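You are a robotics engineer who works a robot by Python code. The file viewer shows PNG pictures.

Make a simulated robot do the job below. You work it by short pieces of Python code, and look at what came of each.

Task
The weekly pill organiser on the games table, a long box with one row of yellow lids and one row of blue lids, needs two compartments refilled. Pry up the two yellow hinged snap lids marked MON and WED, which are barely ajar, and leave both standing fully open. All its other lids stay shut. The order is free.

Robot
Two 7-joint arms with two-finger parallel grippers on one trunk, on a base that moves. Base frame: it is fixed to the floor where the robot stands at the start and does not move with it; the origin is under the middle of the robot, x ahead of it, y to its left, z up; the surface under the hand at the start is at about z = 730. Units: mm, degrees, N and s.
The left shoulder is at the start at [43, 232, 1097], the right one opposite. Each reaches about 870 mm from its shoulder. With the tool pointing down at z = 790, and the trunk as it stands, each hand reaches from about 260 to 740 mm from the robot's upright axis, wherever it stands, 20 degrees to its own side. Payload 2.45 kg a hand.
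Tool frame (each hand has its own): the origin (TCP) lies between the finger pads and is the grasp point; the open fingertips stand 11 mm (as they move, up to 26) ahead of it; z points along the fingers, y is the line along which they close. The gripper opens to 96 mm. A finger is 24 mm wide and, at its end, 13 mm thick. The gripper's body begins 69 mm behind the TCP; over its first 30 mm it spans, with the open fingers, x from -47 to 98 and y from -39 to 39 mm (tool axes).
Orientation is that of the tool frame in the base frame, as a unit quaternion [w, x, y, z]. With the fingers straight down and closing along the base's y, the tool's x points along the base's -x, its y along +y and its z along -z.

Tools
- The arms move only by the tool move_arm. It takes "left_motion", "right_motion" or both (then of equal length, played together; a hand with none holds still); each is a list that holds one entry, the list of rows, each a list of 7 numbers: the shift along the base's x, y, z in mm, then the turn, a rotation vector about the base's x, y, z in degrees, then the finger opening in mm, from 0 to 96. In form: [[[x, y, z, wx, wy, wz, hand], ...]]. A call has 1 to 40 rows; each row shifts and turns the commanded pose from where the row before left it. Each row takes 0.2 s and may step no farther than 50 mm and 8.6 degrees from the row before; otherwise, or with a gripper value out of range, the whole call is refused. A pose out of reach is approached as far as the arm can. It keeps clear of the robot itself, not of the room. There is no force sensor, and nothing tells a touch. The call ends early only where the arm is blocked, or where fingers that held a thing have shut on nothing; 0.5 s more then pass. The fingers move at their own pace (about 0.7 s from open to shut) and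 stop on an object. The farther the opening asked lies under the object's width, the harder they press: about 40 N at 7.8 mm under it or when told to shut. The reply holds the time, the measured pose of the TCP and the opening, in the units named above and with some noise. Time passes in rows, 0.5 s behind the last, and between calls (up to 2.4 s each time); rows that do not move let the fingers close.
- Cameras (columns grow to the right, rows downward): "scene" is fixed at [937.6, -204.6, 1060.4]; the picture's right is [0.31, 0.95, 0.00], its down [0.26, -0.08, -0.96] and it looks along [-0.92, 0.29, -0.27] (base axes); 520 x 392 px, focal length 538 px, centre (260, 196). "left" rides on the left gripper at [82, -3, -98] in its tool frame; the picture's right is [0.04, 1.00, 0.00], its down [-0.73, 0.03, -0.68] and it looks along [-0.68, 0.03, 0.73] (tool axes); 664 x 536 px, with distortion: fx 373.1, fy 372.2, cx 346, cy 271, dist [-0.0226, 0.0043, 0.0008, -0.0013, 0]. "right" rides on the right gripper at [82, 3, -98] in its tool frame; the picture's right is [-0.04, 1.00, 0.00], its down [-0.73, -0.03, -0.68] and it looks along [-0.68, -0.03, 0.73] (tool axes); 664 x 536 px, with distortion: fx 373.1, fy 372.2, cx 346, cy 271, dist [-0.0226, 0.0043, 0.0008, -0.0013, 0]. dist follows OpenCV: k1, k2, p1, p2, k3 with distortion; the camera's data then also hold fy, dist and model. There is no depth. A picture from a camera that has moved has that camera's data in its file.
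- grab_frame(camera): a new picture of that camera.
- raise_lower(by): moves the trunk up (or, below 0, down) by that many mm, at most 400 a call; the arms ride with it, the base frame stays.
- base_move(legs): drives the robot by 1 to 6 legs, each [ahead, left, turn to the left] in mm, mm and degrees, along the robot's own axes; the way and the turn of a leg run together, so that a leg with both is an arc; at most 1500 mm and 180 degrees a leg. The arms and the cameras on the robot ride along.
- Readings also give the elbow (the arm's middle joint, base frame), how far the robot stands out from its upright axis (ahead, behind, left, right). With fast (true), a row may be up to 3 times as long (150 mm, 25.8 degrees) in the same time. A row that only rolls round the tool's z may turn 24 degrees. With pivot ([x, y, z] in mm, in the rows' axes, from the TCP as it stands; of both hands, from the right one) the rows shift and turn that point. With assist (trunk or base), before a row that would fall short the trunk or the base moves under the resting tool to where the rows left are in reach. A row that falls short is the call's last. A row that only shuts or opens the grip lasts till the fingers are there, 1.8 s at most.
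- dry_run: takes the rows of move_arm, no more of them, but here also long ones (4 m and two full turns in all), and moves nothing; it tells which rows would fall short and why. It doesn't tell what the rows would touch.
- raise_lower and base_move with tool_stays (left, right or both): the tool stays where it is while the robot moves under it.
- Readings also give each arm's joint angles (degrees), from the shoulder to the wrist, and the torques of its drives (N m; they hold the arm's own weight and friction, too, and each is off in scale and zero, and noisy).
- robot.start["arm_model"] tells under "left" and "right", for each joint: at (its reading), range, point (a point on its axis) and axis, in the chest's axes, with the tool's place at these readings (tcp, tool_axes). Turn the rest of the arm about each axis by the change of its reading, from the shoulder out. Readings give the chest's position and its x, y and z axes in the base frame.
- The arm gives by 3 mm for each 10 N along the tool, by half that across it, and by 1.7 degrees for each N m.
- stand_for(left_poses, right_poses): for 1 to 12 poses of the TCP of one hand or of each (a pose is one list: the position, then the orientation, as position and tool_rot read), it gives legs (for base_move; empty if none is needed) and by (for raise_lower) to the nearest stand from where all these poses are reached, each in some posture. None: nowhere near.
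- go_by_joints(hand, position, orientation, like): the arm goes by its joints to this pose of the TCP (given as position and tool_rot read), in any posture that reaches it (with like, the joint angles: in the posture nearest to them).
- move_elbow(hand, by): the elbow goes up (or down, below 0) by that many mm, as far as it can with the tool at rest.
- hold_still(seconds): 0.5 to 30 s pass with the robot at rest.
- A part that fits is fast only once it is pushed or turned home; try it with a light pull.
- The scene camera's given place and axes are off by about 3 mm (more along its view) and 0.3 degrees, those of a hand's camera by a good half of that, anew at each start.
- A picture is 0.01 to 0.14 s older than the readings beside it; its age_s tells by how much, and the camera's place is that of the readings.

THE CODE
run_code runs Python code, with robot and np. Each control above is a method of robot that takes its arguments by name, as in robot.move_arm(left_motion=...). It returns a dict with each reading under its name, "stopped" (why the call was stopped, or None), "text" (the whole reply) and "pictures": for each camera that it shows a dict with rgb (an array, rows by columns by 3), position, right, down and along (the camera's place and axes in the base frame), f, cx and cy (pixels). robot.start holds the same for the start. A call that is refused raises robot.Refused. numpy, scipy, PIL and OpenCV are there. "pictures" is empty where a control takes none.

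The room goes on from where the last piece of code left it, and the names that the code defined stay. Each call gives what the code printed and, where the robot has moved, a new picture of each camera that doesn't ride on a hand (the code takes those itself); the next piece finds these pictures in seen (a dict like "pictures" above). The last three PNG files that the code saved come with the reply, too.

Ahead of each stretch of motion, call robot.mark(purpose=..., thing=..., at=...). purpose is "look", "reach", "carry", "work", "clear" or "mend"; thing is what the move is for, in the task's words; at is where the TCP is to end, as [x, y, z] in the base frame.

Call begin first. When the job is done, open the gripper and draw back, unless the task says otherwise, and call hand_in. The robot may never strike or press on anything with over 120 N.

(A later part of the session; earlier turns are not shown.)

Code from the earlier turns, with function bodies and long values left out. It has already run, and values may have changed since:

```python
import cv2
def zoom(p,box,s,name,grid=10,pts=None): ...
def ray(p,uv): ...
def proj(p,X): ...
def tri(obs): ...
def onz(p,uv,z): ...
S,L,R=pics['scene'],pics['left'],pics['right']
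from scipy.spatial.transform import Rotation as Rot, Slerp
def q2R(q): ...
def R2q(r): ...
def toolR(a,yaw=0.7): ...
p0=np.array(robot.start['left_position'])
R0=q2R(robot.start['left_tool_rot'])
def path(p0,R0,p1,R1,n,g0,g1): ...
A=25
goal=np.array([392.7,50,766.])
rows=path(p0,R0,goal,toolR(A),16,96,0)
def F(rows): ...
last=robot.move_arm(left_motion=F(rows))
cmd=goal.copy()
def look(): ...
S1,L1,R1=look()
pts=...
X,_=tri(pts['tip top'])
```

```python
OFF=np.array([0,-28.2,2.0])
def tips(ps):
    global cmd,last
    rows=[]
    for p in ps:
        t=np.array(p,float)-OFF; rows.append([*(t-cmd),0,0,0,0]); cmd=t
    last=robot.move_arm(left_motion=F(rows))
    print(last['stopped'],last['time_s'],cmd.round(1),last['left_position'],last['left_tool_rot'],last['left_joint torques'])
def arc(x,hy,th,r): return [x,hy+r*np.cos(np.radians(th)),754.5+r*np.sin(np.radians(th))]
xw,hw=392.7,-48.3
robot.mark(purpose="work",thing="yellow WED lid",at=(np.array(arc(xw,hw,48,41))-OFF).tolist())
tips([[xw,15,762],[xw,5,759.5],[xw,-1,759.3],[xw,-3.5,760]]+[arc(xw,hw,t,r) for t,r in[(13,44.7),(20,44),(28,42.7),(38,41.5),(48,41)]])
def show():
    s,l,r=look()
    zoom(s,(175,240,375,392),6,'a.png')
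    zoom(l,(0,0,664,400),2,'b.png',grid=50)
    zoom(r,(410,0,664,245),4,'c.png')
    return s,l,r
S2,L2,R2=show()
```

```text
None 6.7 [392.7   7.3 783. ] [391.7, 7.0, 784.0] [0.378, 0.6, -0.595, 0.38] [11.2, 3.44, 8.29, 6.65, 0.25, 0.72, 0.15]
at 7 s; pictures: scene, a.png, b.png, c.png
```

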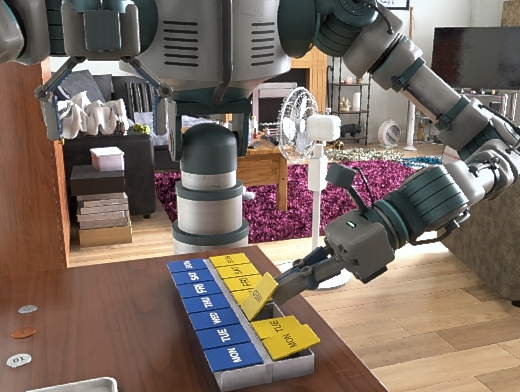

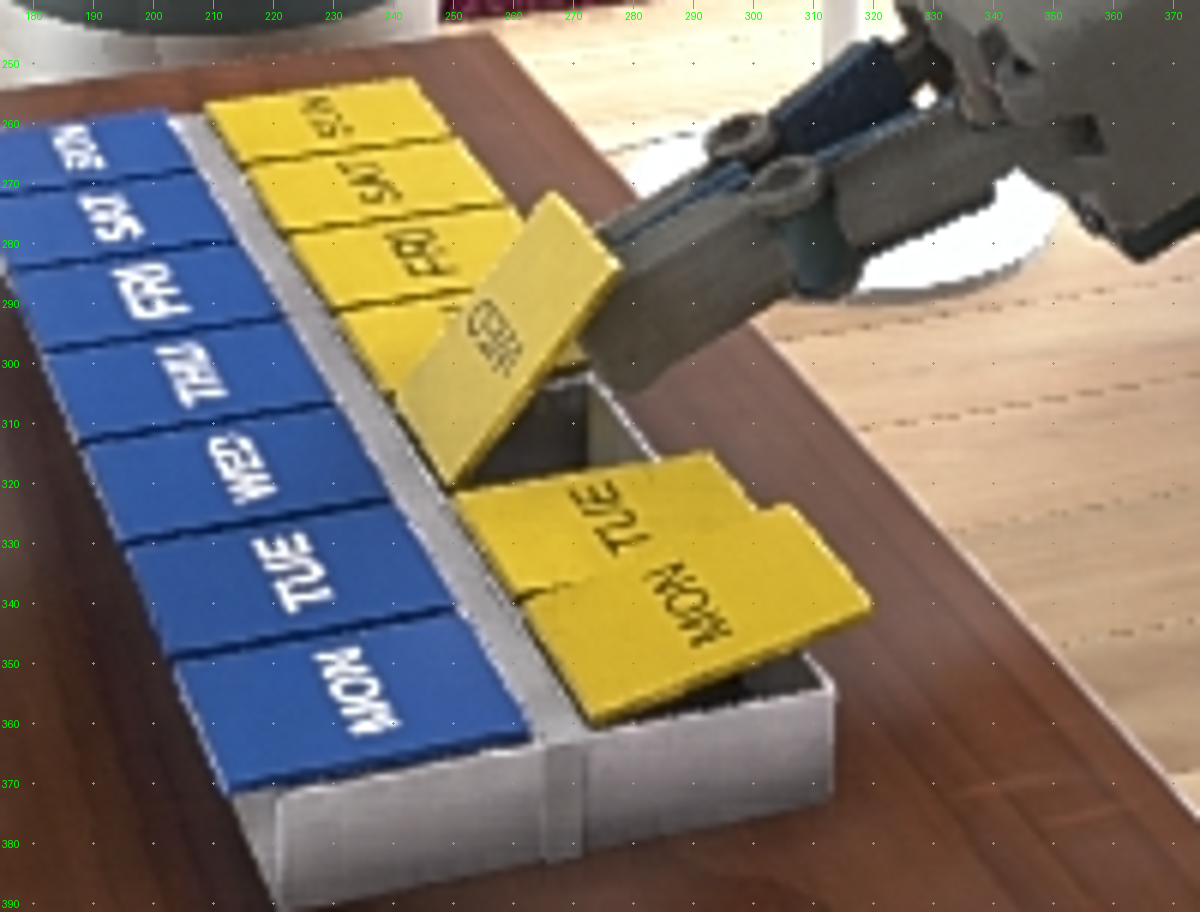

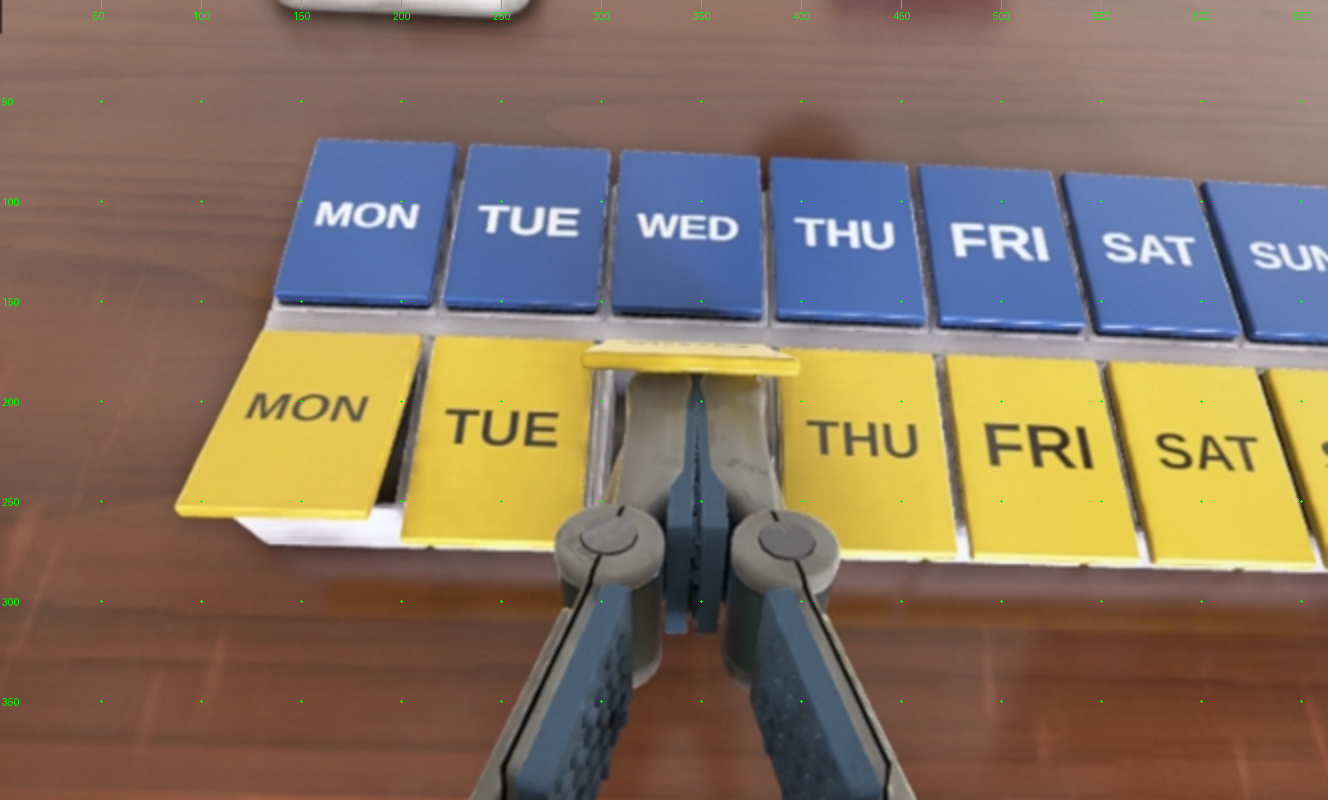

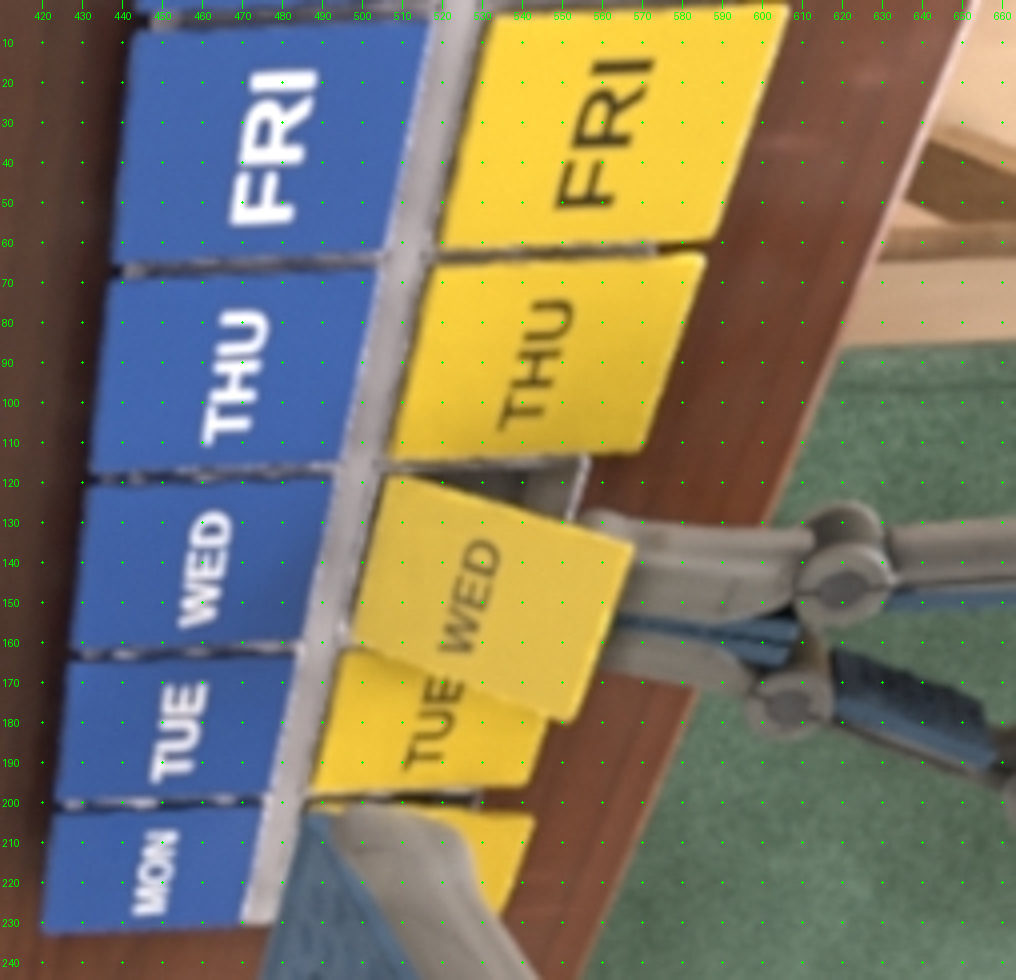

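```python
robot.mark(purpose="work",thing="yellow WED lid",at=(np.array(arc(xw,hw,95,41))-OFF).tolist())
tips([arc(xw,hw,t,41) for t in (58,69,80,89,95)])
S3,L3,R3=show()
def shift(a,b,box):
    g=lambda p:cv2.cvtColor(p['rgb'],cv2.COLOR_RGB2GRAY).astype(np.float32)[box[1]:box[3],box[0]:box[2]]
    w=np.eye(2,3,dtype=np.float32)
    _,w=cv2.findTransformECC(g(a),g(b),w,cv2.MOTION_TRANSLATION,(3,100,1e-6),None,3)
    return w[:,2].round(2)
def boxshift(s): print('box shift px',shift(S,s,(195,335,260,390)),shift(S,s,(160,256,200,290)))
boxshift(S2);boxshift(S3)
```

```text
None 8.1 [392.7 -23.7 793.3] [392.4, -22.8, 795.5] [0.378, 0.6, -0.595, 0.38] [10.25, 1.16, 7.43, 6.66, 0.27, 0.89, 0.2]
box shift px [-0.03 -0.05] [0.02 0.02]
box shift px [-10.97   1.41] [-2.12 -0.05]
at 8 s; pictures: scene, a.png, b.png, c.png
```

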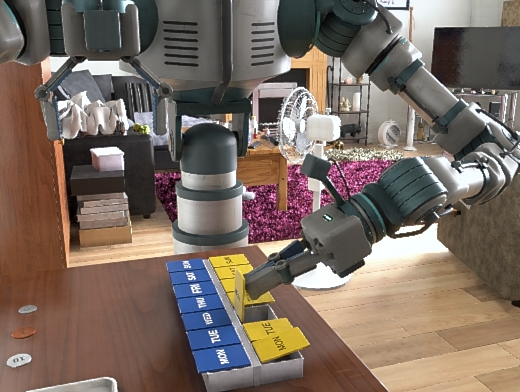

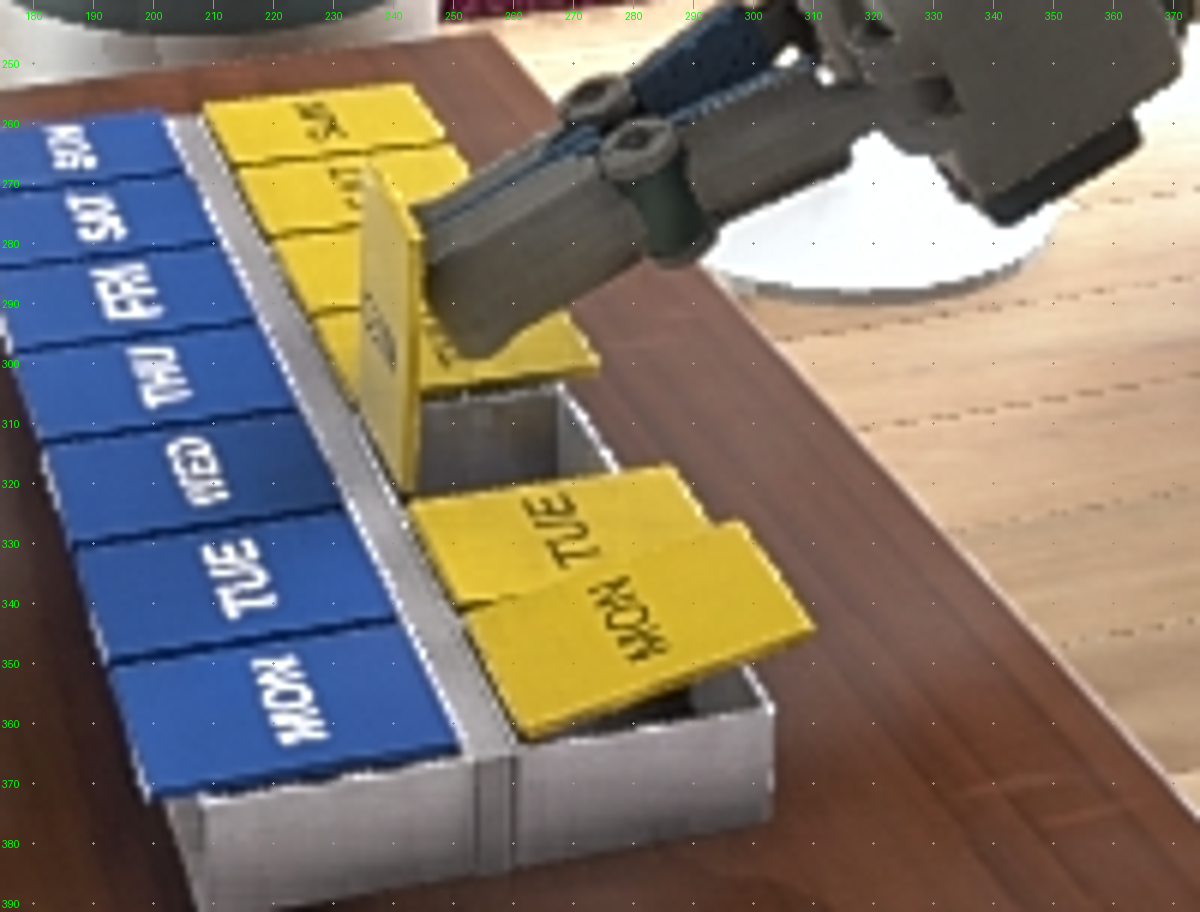

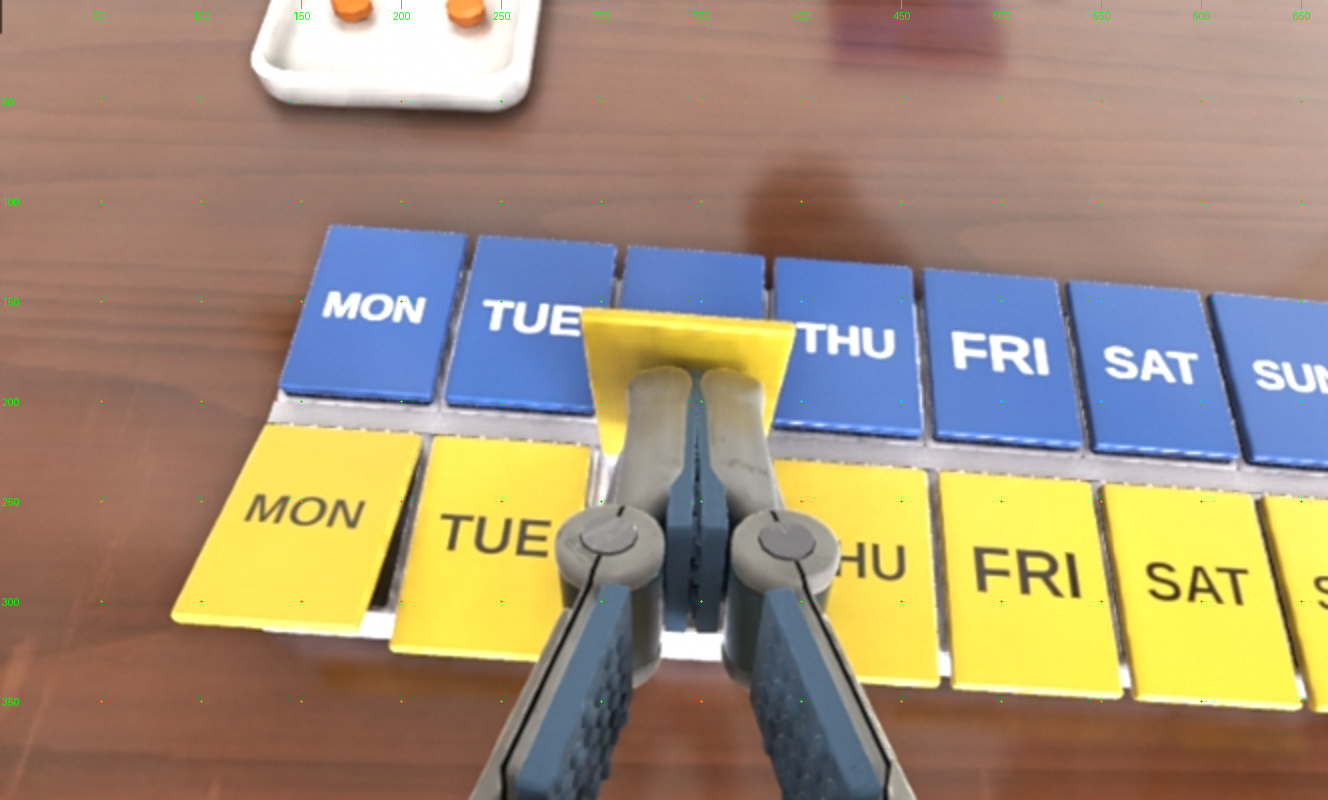

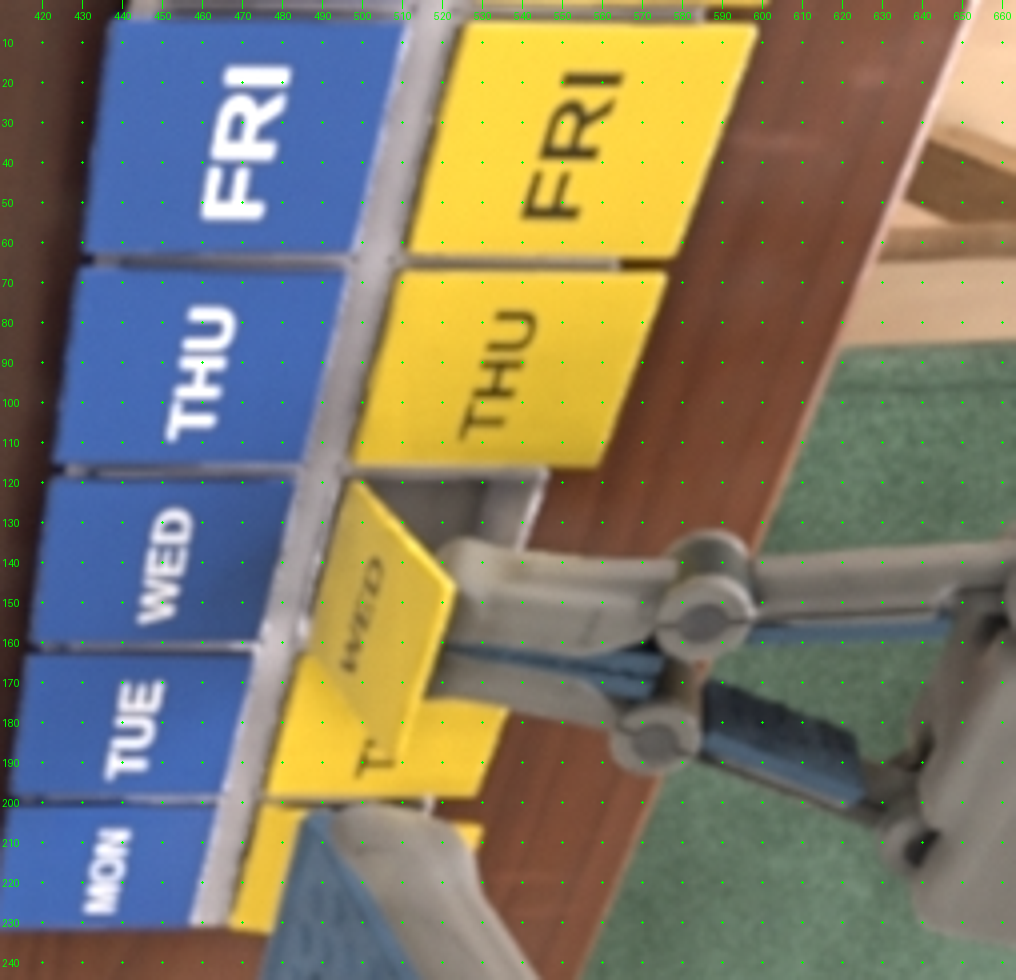

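```python
zoom(S3,(190,260,320,392),8,'a.png')
zoom(L3,(70,140,420,345),4,'b.png',grid=20)
zoom(R3,(460,100,580,240),8,'c.png')
```

```text
at 8 s; pictures: a.png, b.png, c.png
```

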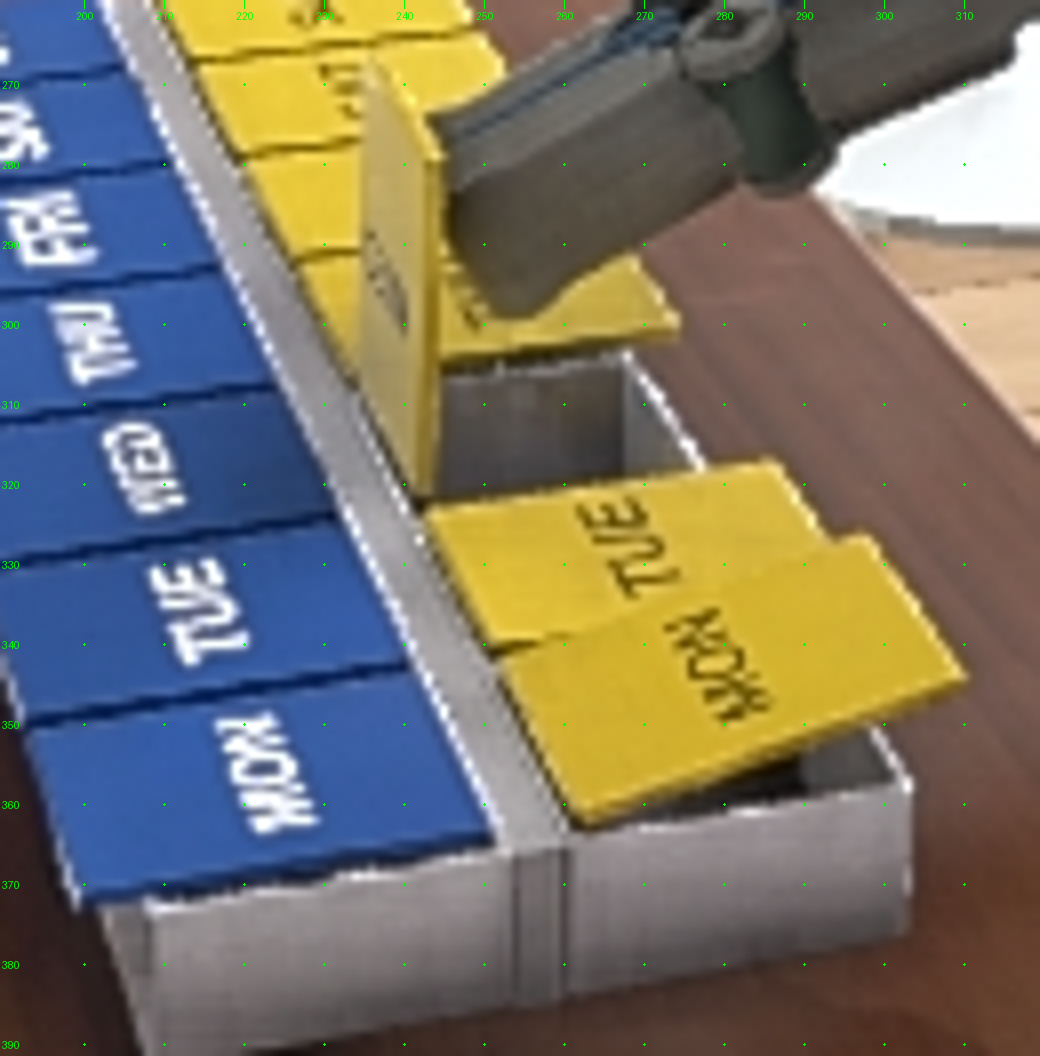

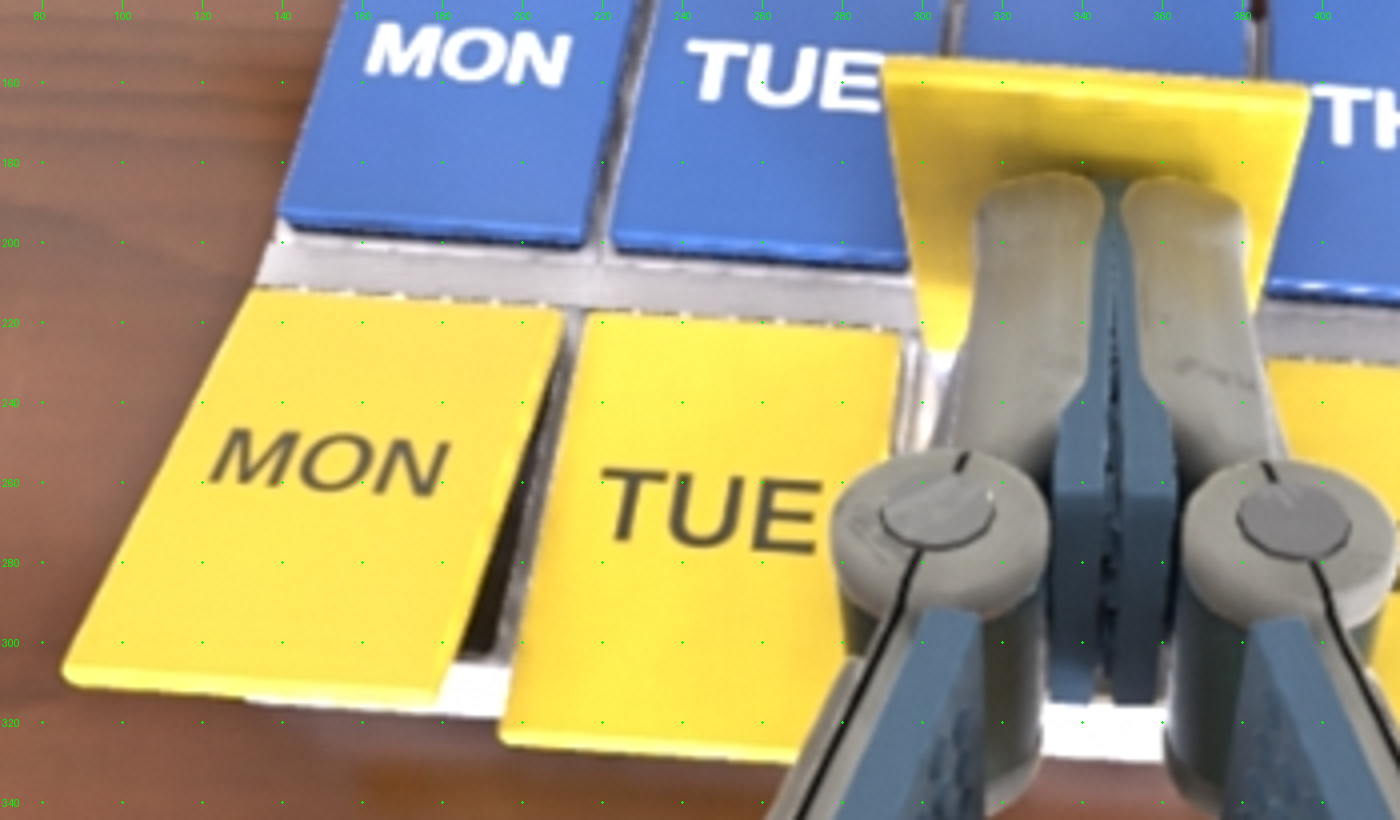

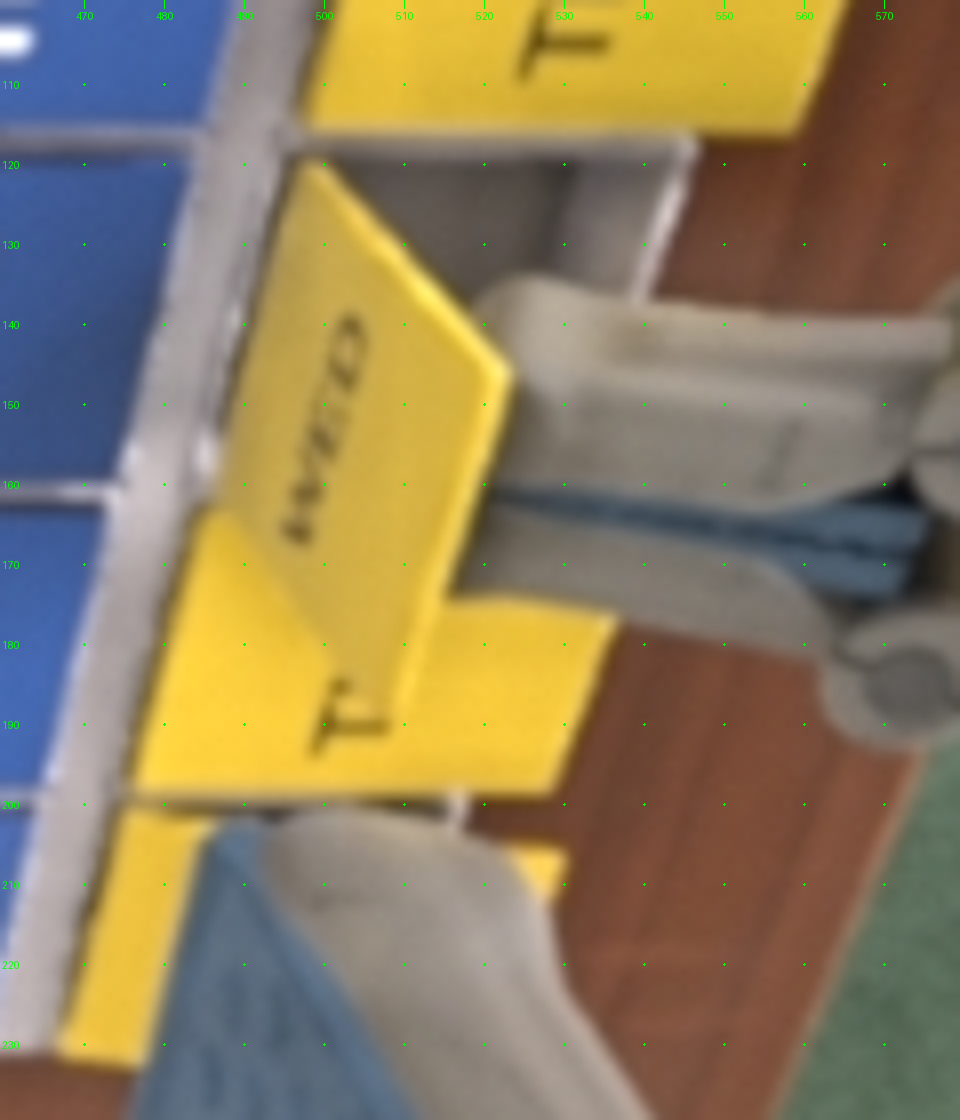

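```python
pts={
'WED tip far under':[(S3,(245.2,278.3)),(L3,(290.5,157.5))],
'WED tip near under':[(S3,(237.3,266.7)),(L3,(396.5,165)),(R3,(523.7,145.5))],
'WED hinge far under':[(S3,(243.8,321.3)),(L3,(301,226.5))],
'MON tip near':[(S3,(297.8,326.3)),(L3,(178.5,312)),(R3,(530.4,205.7))],
'MON tip far':[(S3,(310.3,343.3)),(L3,(85,306))],
'MON in near':[(S3,(252.2,342)),(L3,(209.5,217)),(R3,(475,200.7))],
'MON in far':[(S3,(262,361)),(L3,(132,211.5)),(R3,(467,231.5))],
'TUE tip far':[(L3,(194,323)),(R3,(528.5,198.7))],
'TUE in near':[(S3,(242.7,323.2)),(L3,(294,222.5))],
}
for k,o in pts.items():
    X,e=tri(o);print(k,np.round(X,1),e)
def onx(p,uv,x):
    o,d=ray(p,uv);return o+d*(x-o[0])/d[0]
for p,a,b,x in[(S3,(243.8,321.3),(245.2,278.3),412.5),(S3,(241.3,321),(242.6,278.7),412.5),(R3,(499.5,119.3),(523.7,145.5),376)]:
    a,b=onx(p,a,x),onx(p,b,x);print(a.round(1),b.round(1),np.degrees(np.arctan2(b[2]-a[2],b[1]-a[1])),np.linalg.norm(b-a))
```

```text
WED tip far under [411.3 -53.  809.2] [array([0.2, 0.1]), array([ 0.4, -0.7])]
WED tip near under [376.1 -52.4 808.7] [array([ 0.1, -0.1]), array([-1.5, -1. ]), array([ 0.3, -0.8])]
WED hinge far under [411.9 -55.3 757. ] [array([0.1, 0.1]), array([ 0.2, -0.4])]
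MON tip near [456.7  -8.8 766.9] [array([-0.8,  0. ]), array([-1.5,  1.1]), array([ 0.3, -0.2])]
MON tip far [493.1  -9.5 767.5] [array([-0.7, -0. ]), array([-1.1,  1.4])]
MON in near [455.7 -59.  756.3] [array([-0.1,  0.2]), array([-0.8, -0.9]), array([ 0.5, -0.4])]
MON in far [492.6 -60.2 756.6] [array([-0.3,  0.2]), array([-1.5, -0.9]), array([ 0.5, -0.6])]
TUE tip far [454.   -7.7 757.2] [array([-2.3, -1. ]), array([ 0.4, -1. ])]
TUE in near [415.3 -57.5 756.8] [array([0.2, 0.1]), array([ 0.3, -0.5])]
[412.5 -55.6 757.5] [412.5 -53.6 810. ] 87.75434040016837 52.52631997273115
[412.5 -58.5 758.4] [412.5 -56.5 809.9] 87.77959857287885 51.59118139526812
[376.  -55.1 759.2] [376.  -53.2 810.2] 87.81416452749866 50.96309503170848
at 8 s; pictures: none, as the robot has not moved
```

```python
def tips(ps,yaw=0):
    global cmd,last
    rows=[]
    for p in ps:
        t=np.array(p,float)-OFF; rows.append([*(t-cmd),0,0,yaw/len(ps),0]); cmd=t
    last=robot.move_arm(left_motion=F(rows))
    print(last['stopped'],last['time_s'],cmd.round(1),last['left_position'],last['left_tool_rot'],last['left_joint torques'],last['left_elbow'])
xm,hm=476.0,-59.6
robot.mark(purpose="reach",thing="yellow MON lid",at=(np.array([xm,3,762])-OFF).tolist())
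tips([[394,-43,795.5],[405,-26,796],[425,-9,794],[448,3,785],[466,8,773],[474,7,765],[xm,3,762]],yaw=-2.5)
S4,L4,R4=show()
print(shift(S3,S4,(190,335,250,390)))
zoom(S4,(190,260,340,392),8,'a.png')
```

```text
None 10.0 [476.   31.2 760. ] [476.2, 30.1, 762.7] [-0.385, -0.589, 0.605, -0.373] [13.38, 2.37, 9.06, 5.99, 0.75, 0.28, 0.0] [230.1, 415.9, 879.5]
[-0.84  0.05]
at 10 s; pictures: scene, b.png, c.png, a.png
```

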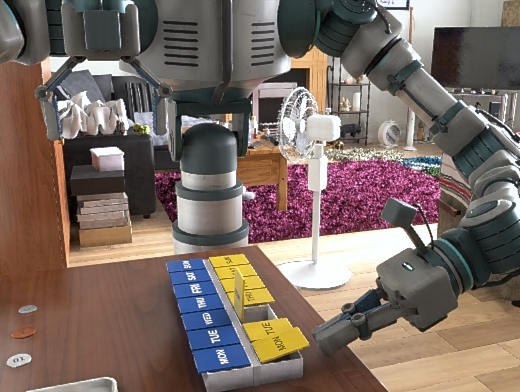

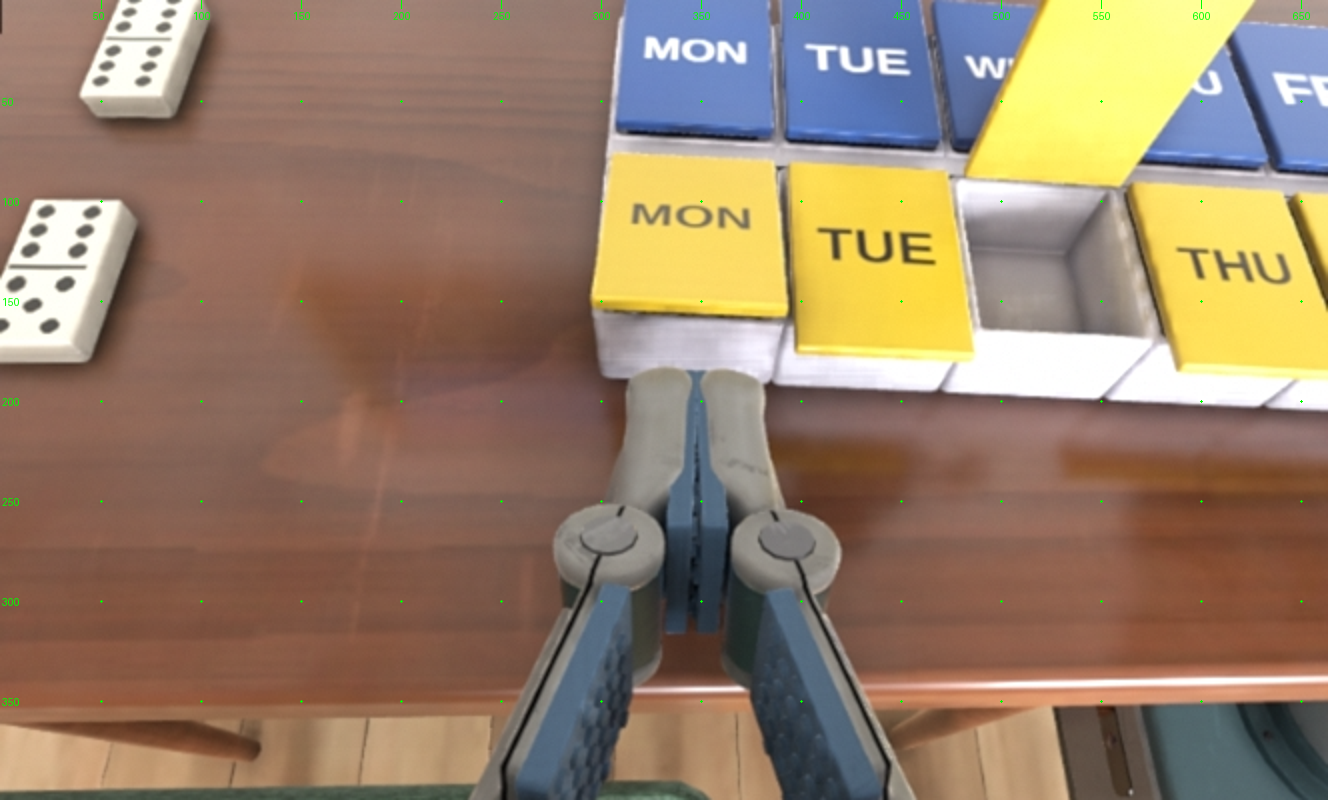

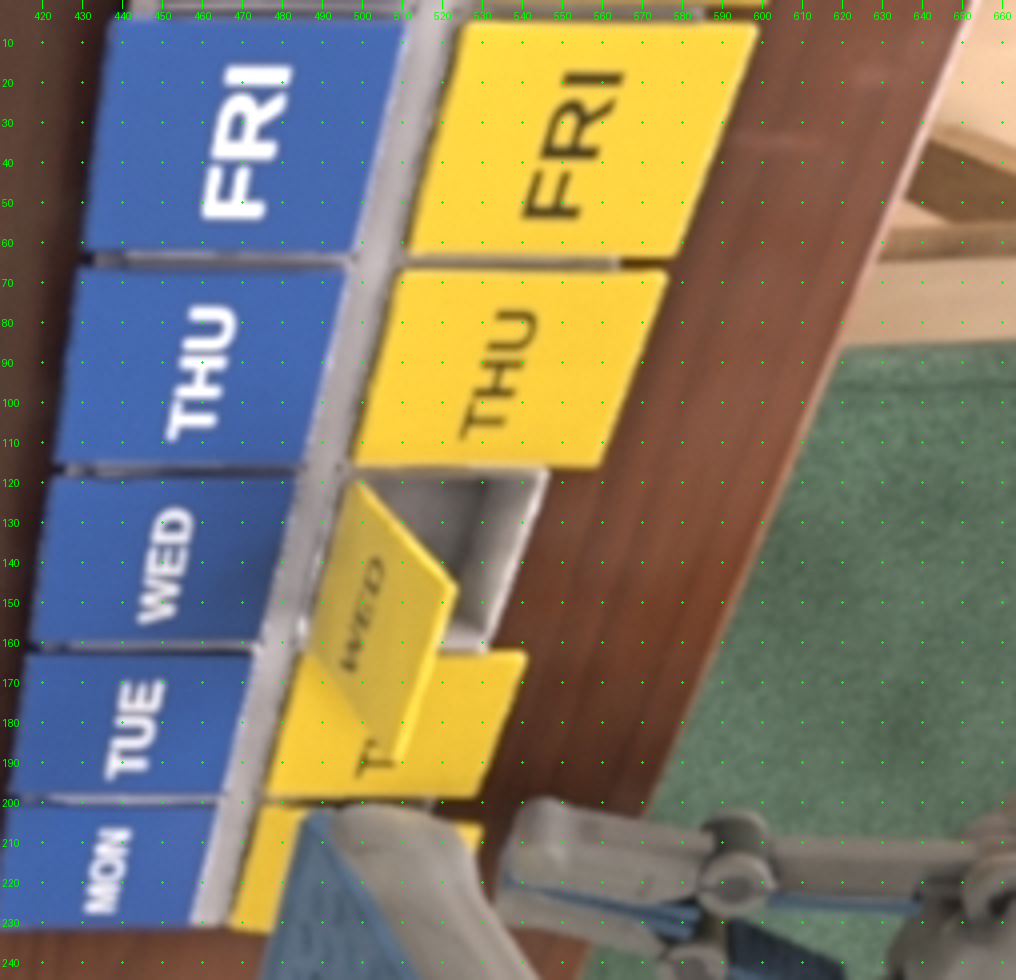

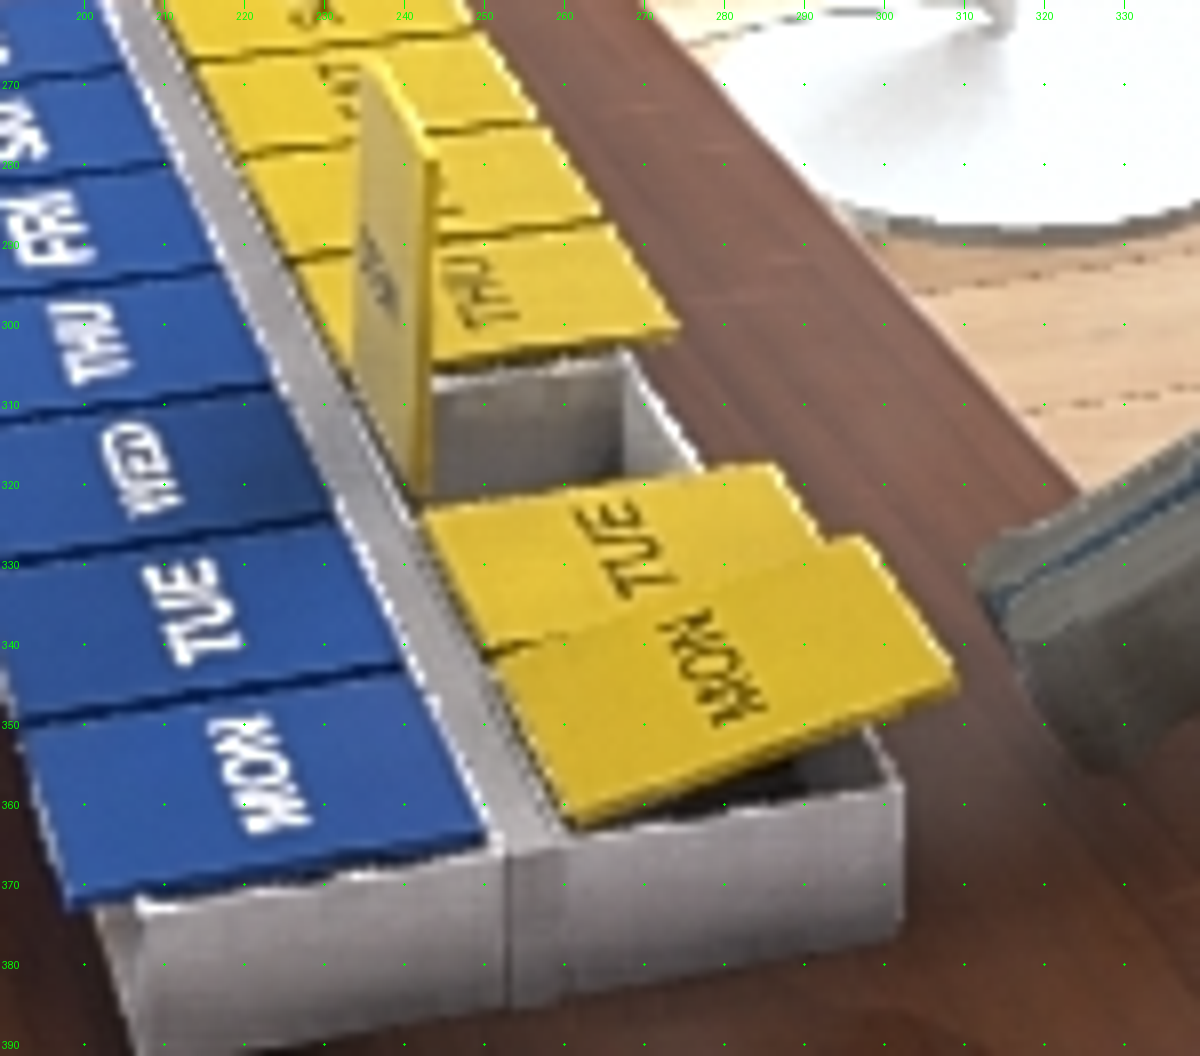

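```python
xm,hm=476.6,-60.3
def arcm(t,r):
    p=arc(xm,hm,t,r);p[0]=xm+0.033*(p[1]+10);return p
robot.mark(purpose="work",thing="yellow MON lid",at=(np.array(arcm(80,42))-OFF).tolist())
tips([[xm,-3,759],[xm,-9,758.3],[xm,-13.5,758.5],[xm,-15.3,759.8]]+[arcm(t,r) for t,r in[(13,44.7),(20,44),(28,43),(38,42),(49,42),(60,42),(71,42),(80,42)]])
S5,L5,R5=show()
print(shift(S4,S5,(190,335,245,390)))
zoom(S5,(190,260,340,392),8,'a.png')
```

```text
None 13.1 [475.2 -24.8 793.9] [475.7, -24.3, 797.1] [-0.385, -0.589, 0.604, -0.374] [13.95, 0.65, 9.06, 5.92, 0.51, 0.52, 0.04] [257.1, 396.4, 881.5]
[-0.05  0.01]
at 13 s; pictures: scene, b.png, c.png, a.png
```

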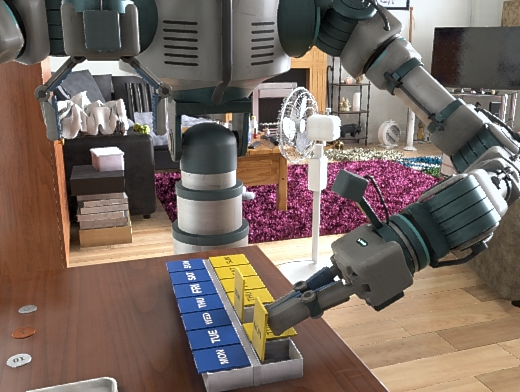

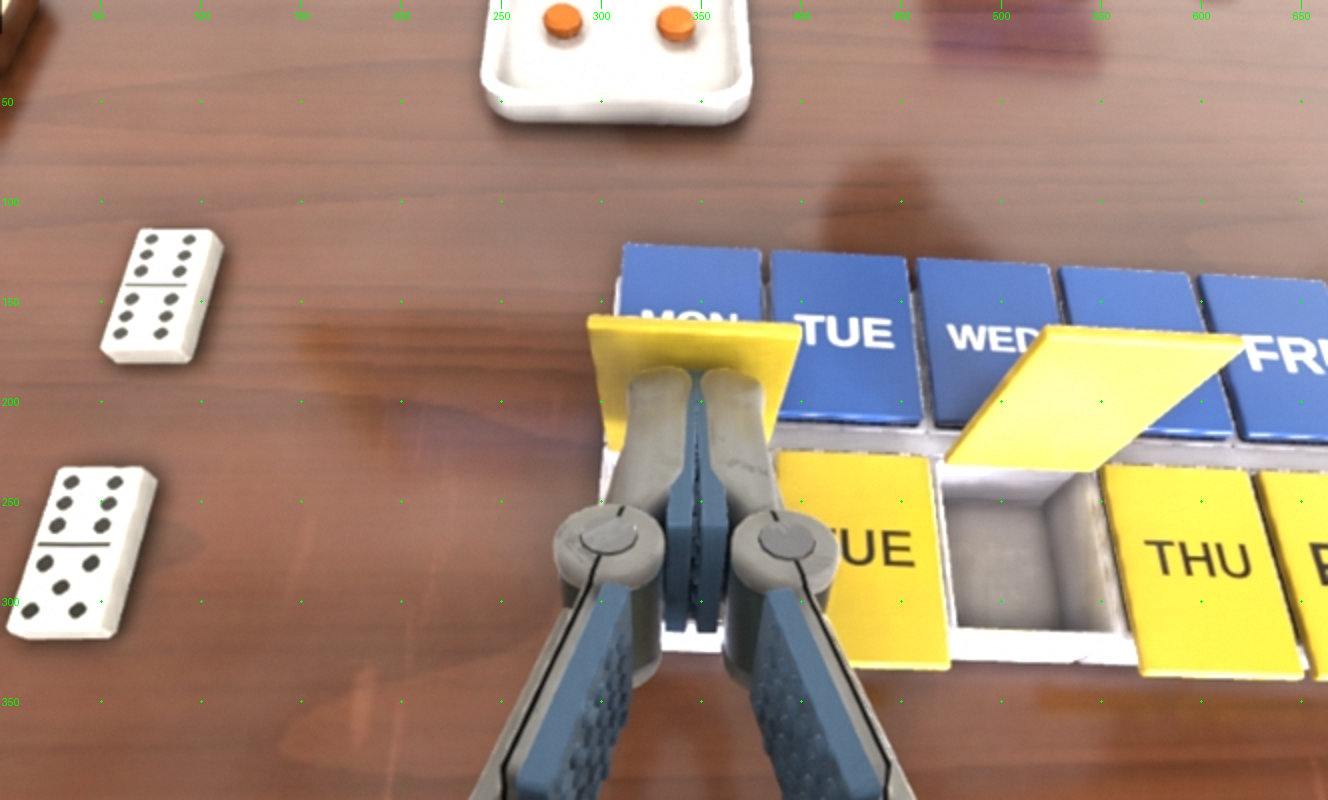

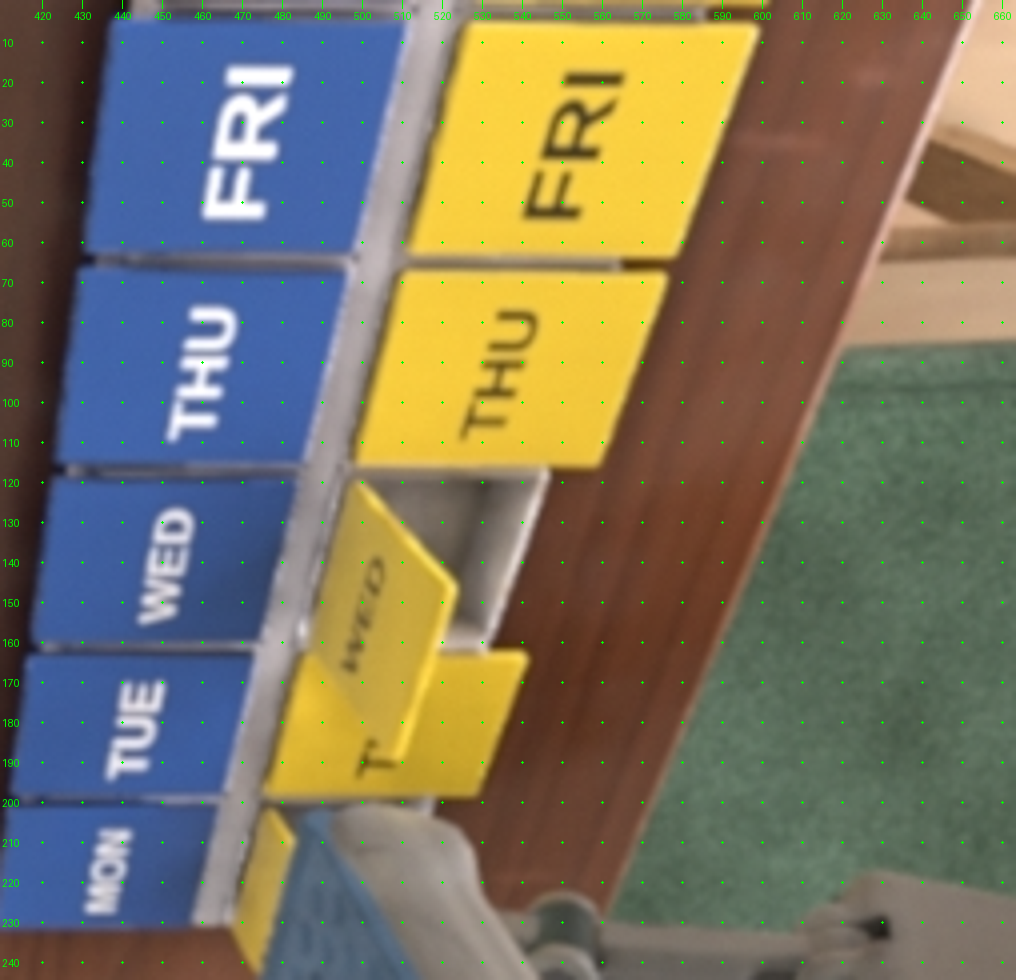

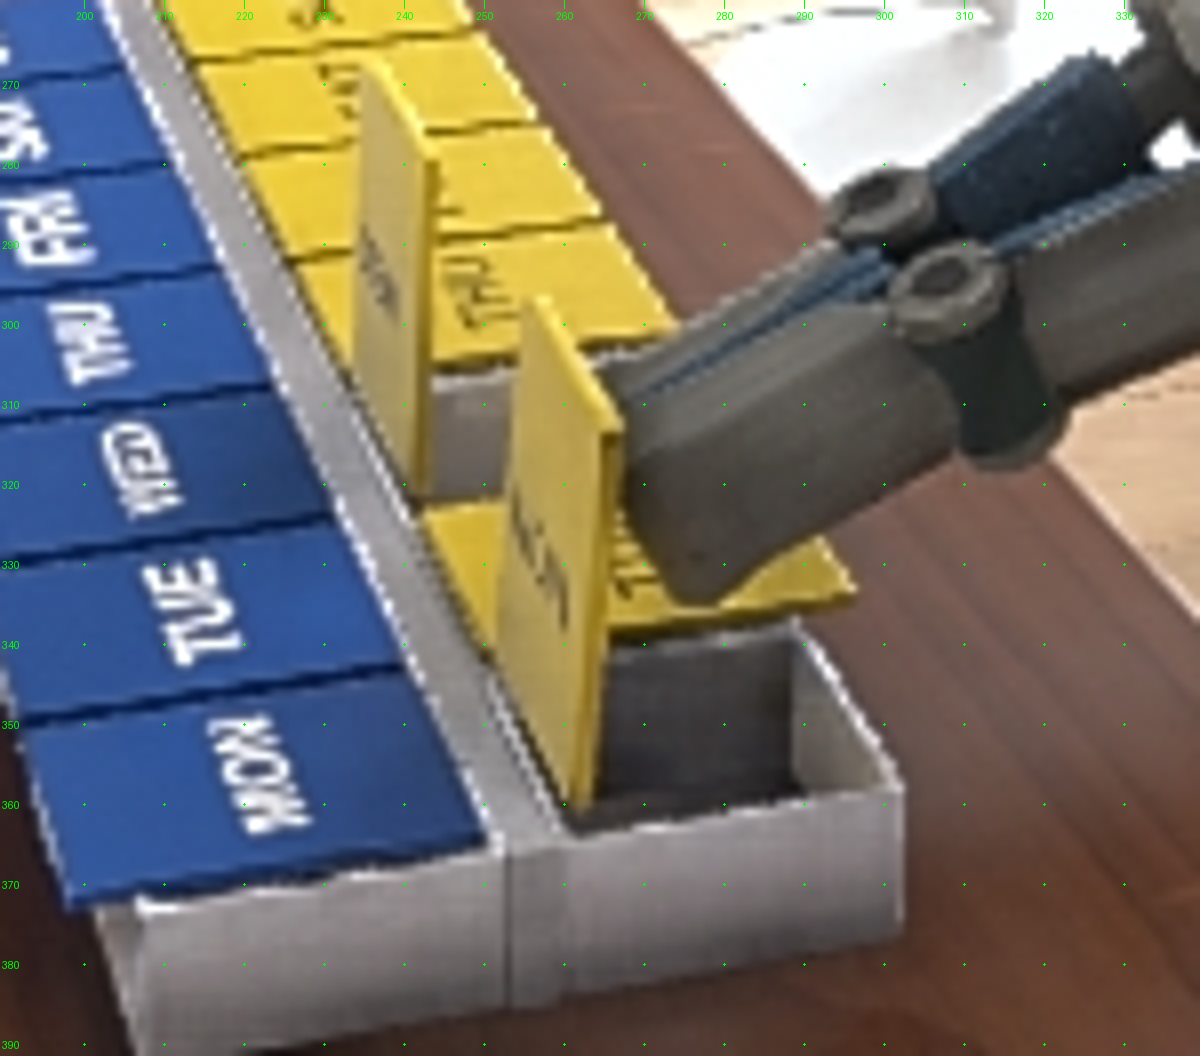

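```python
t=cmd+OFF
robot.mark(purpose="work",thing="yellow MON lid",at=(cmd+[0,-4,-0.5]).tolist())
tips([t+[0,-2.4,-0.2],t+[0,-4,-0.5]])
S6,L6,R6=show()
print(shift(S4,S6,(190,335,245,390)))
zoom(S6,(190,260,340,392),8,'a.png')
```

```text
None 13.9 [475.2 -28.8 793.4] [474.6, -27.7, 795.7] [-0.385, -0.589, 0.604, -0.374] [15.05, 0.55, 8.12, 6.21, 0.51, 0.63, 0.15] [258.7, 391.4, 882.7]
[-0.56  0.06]
at 14 s; pictures: scene, b.png, c.png, a.png
```

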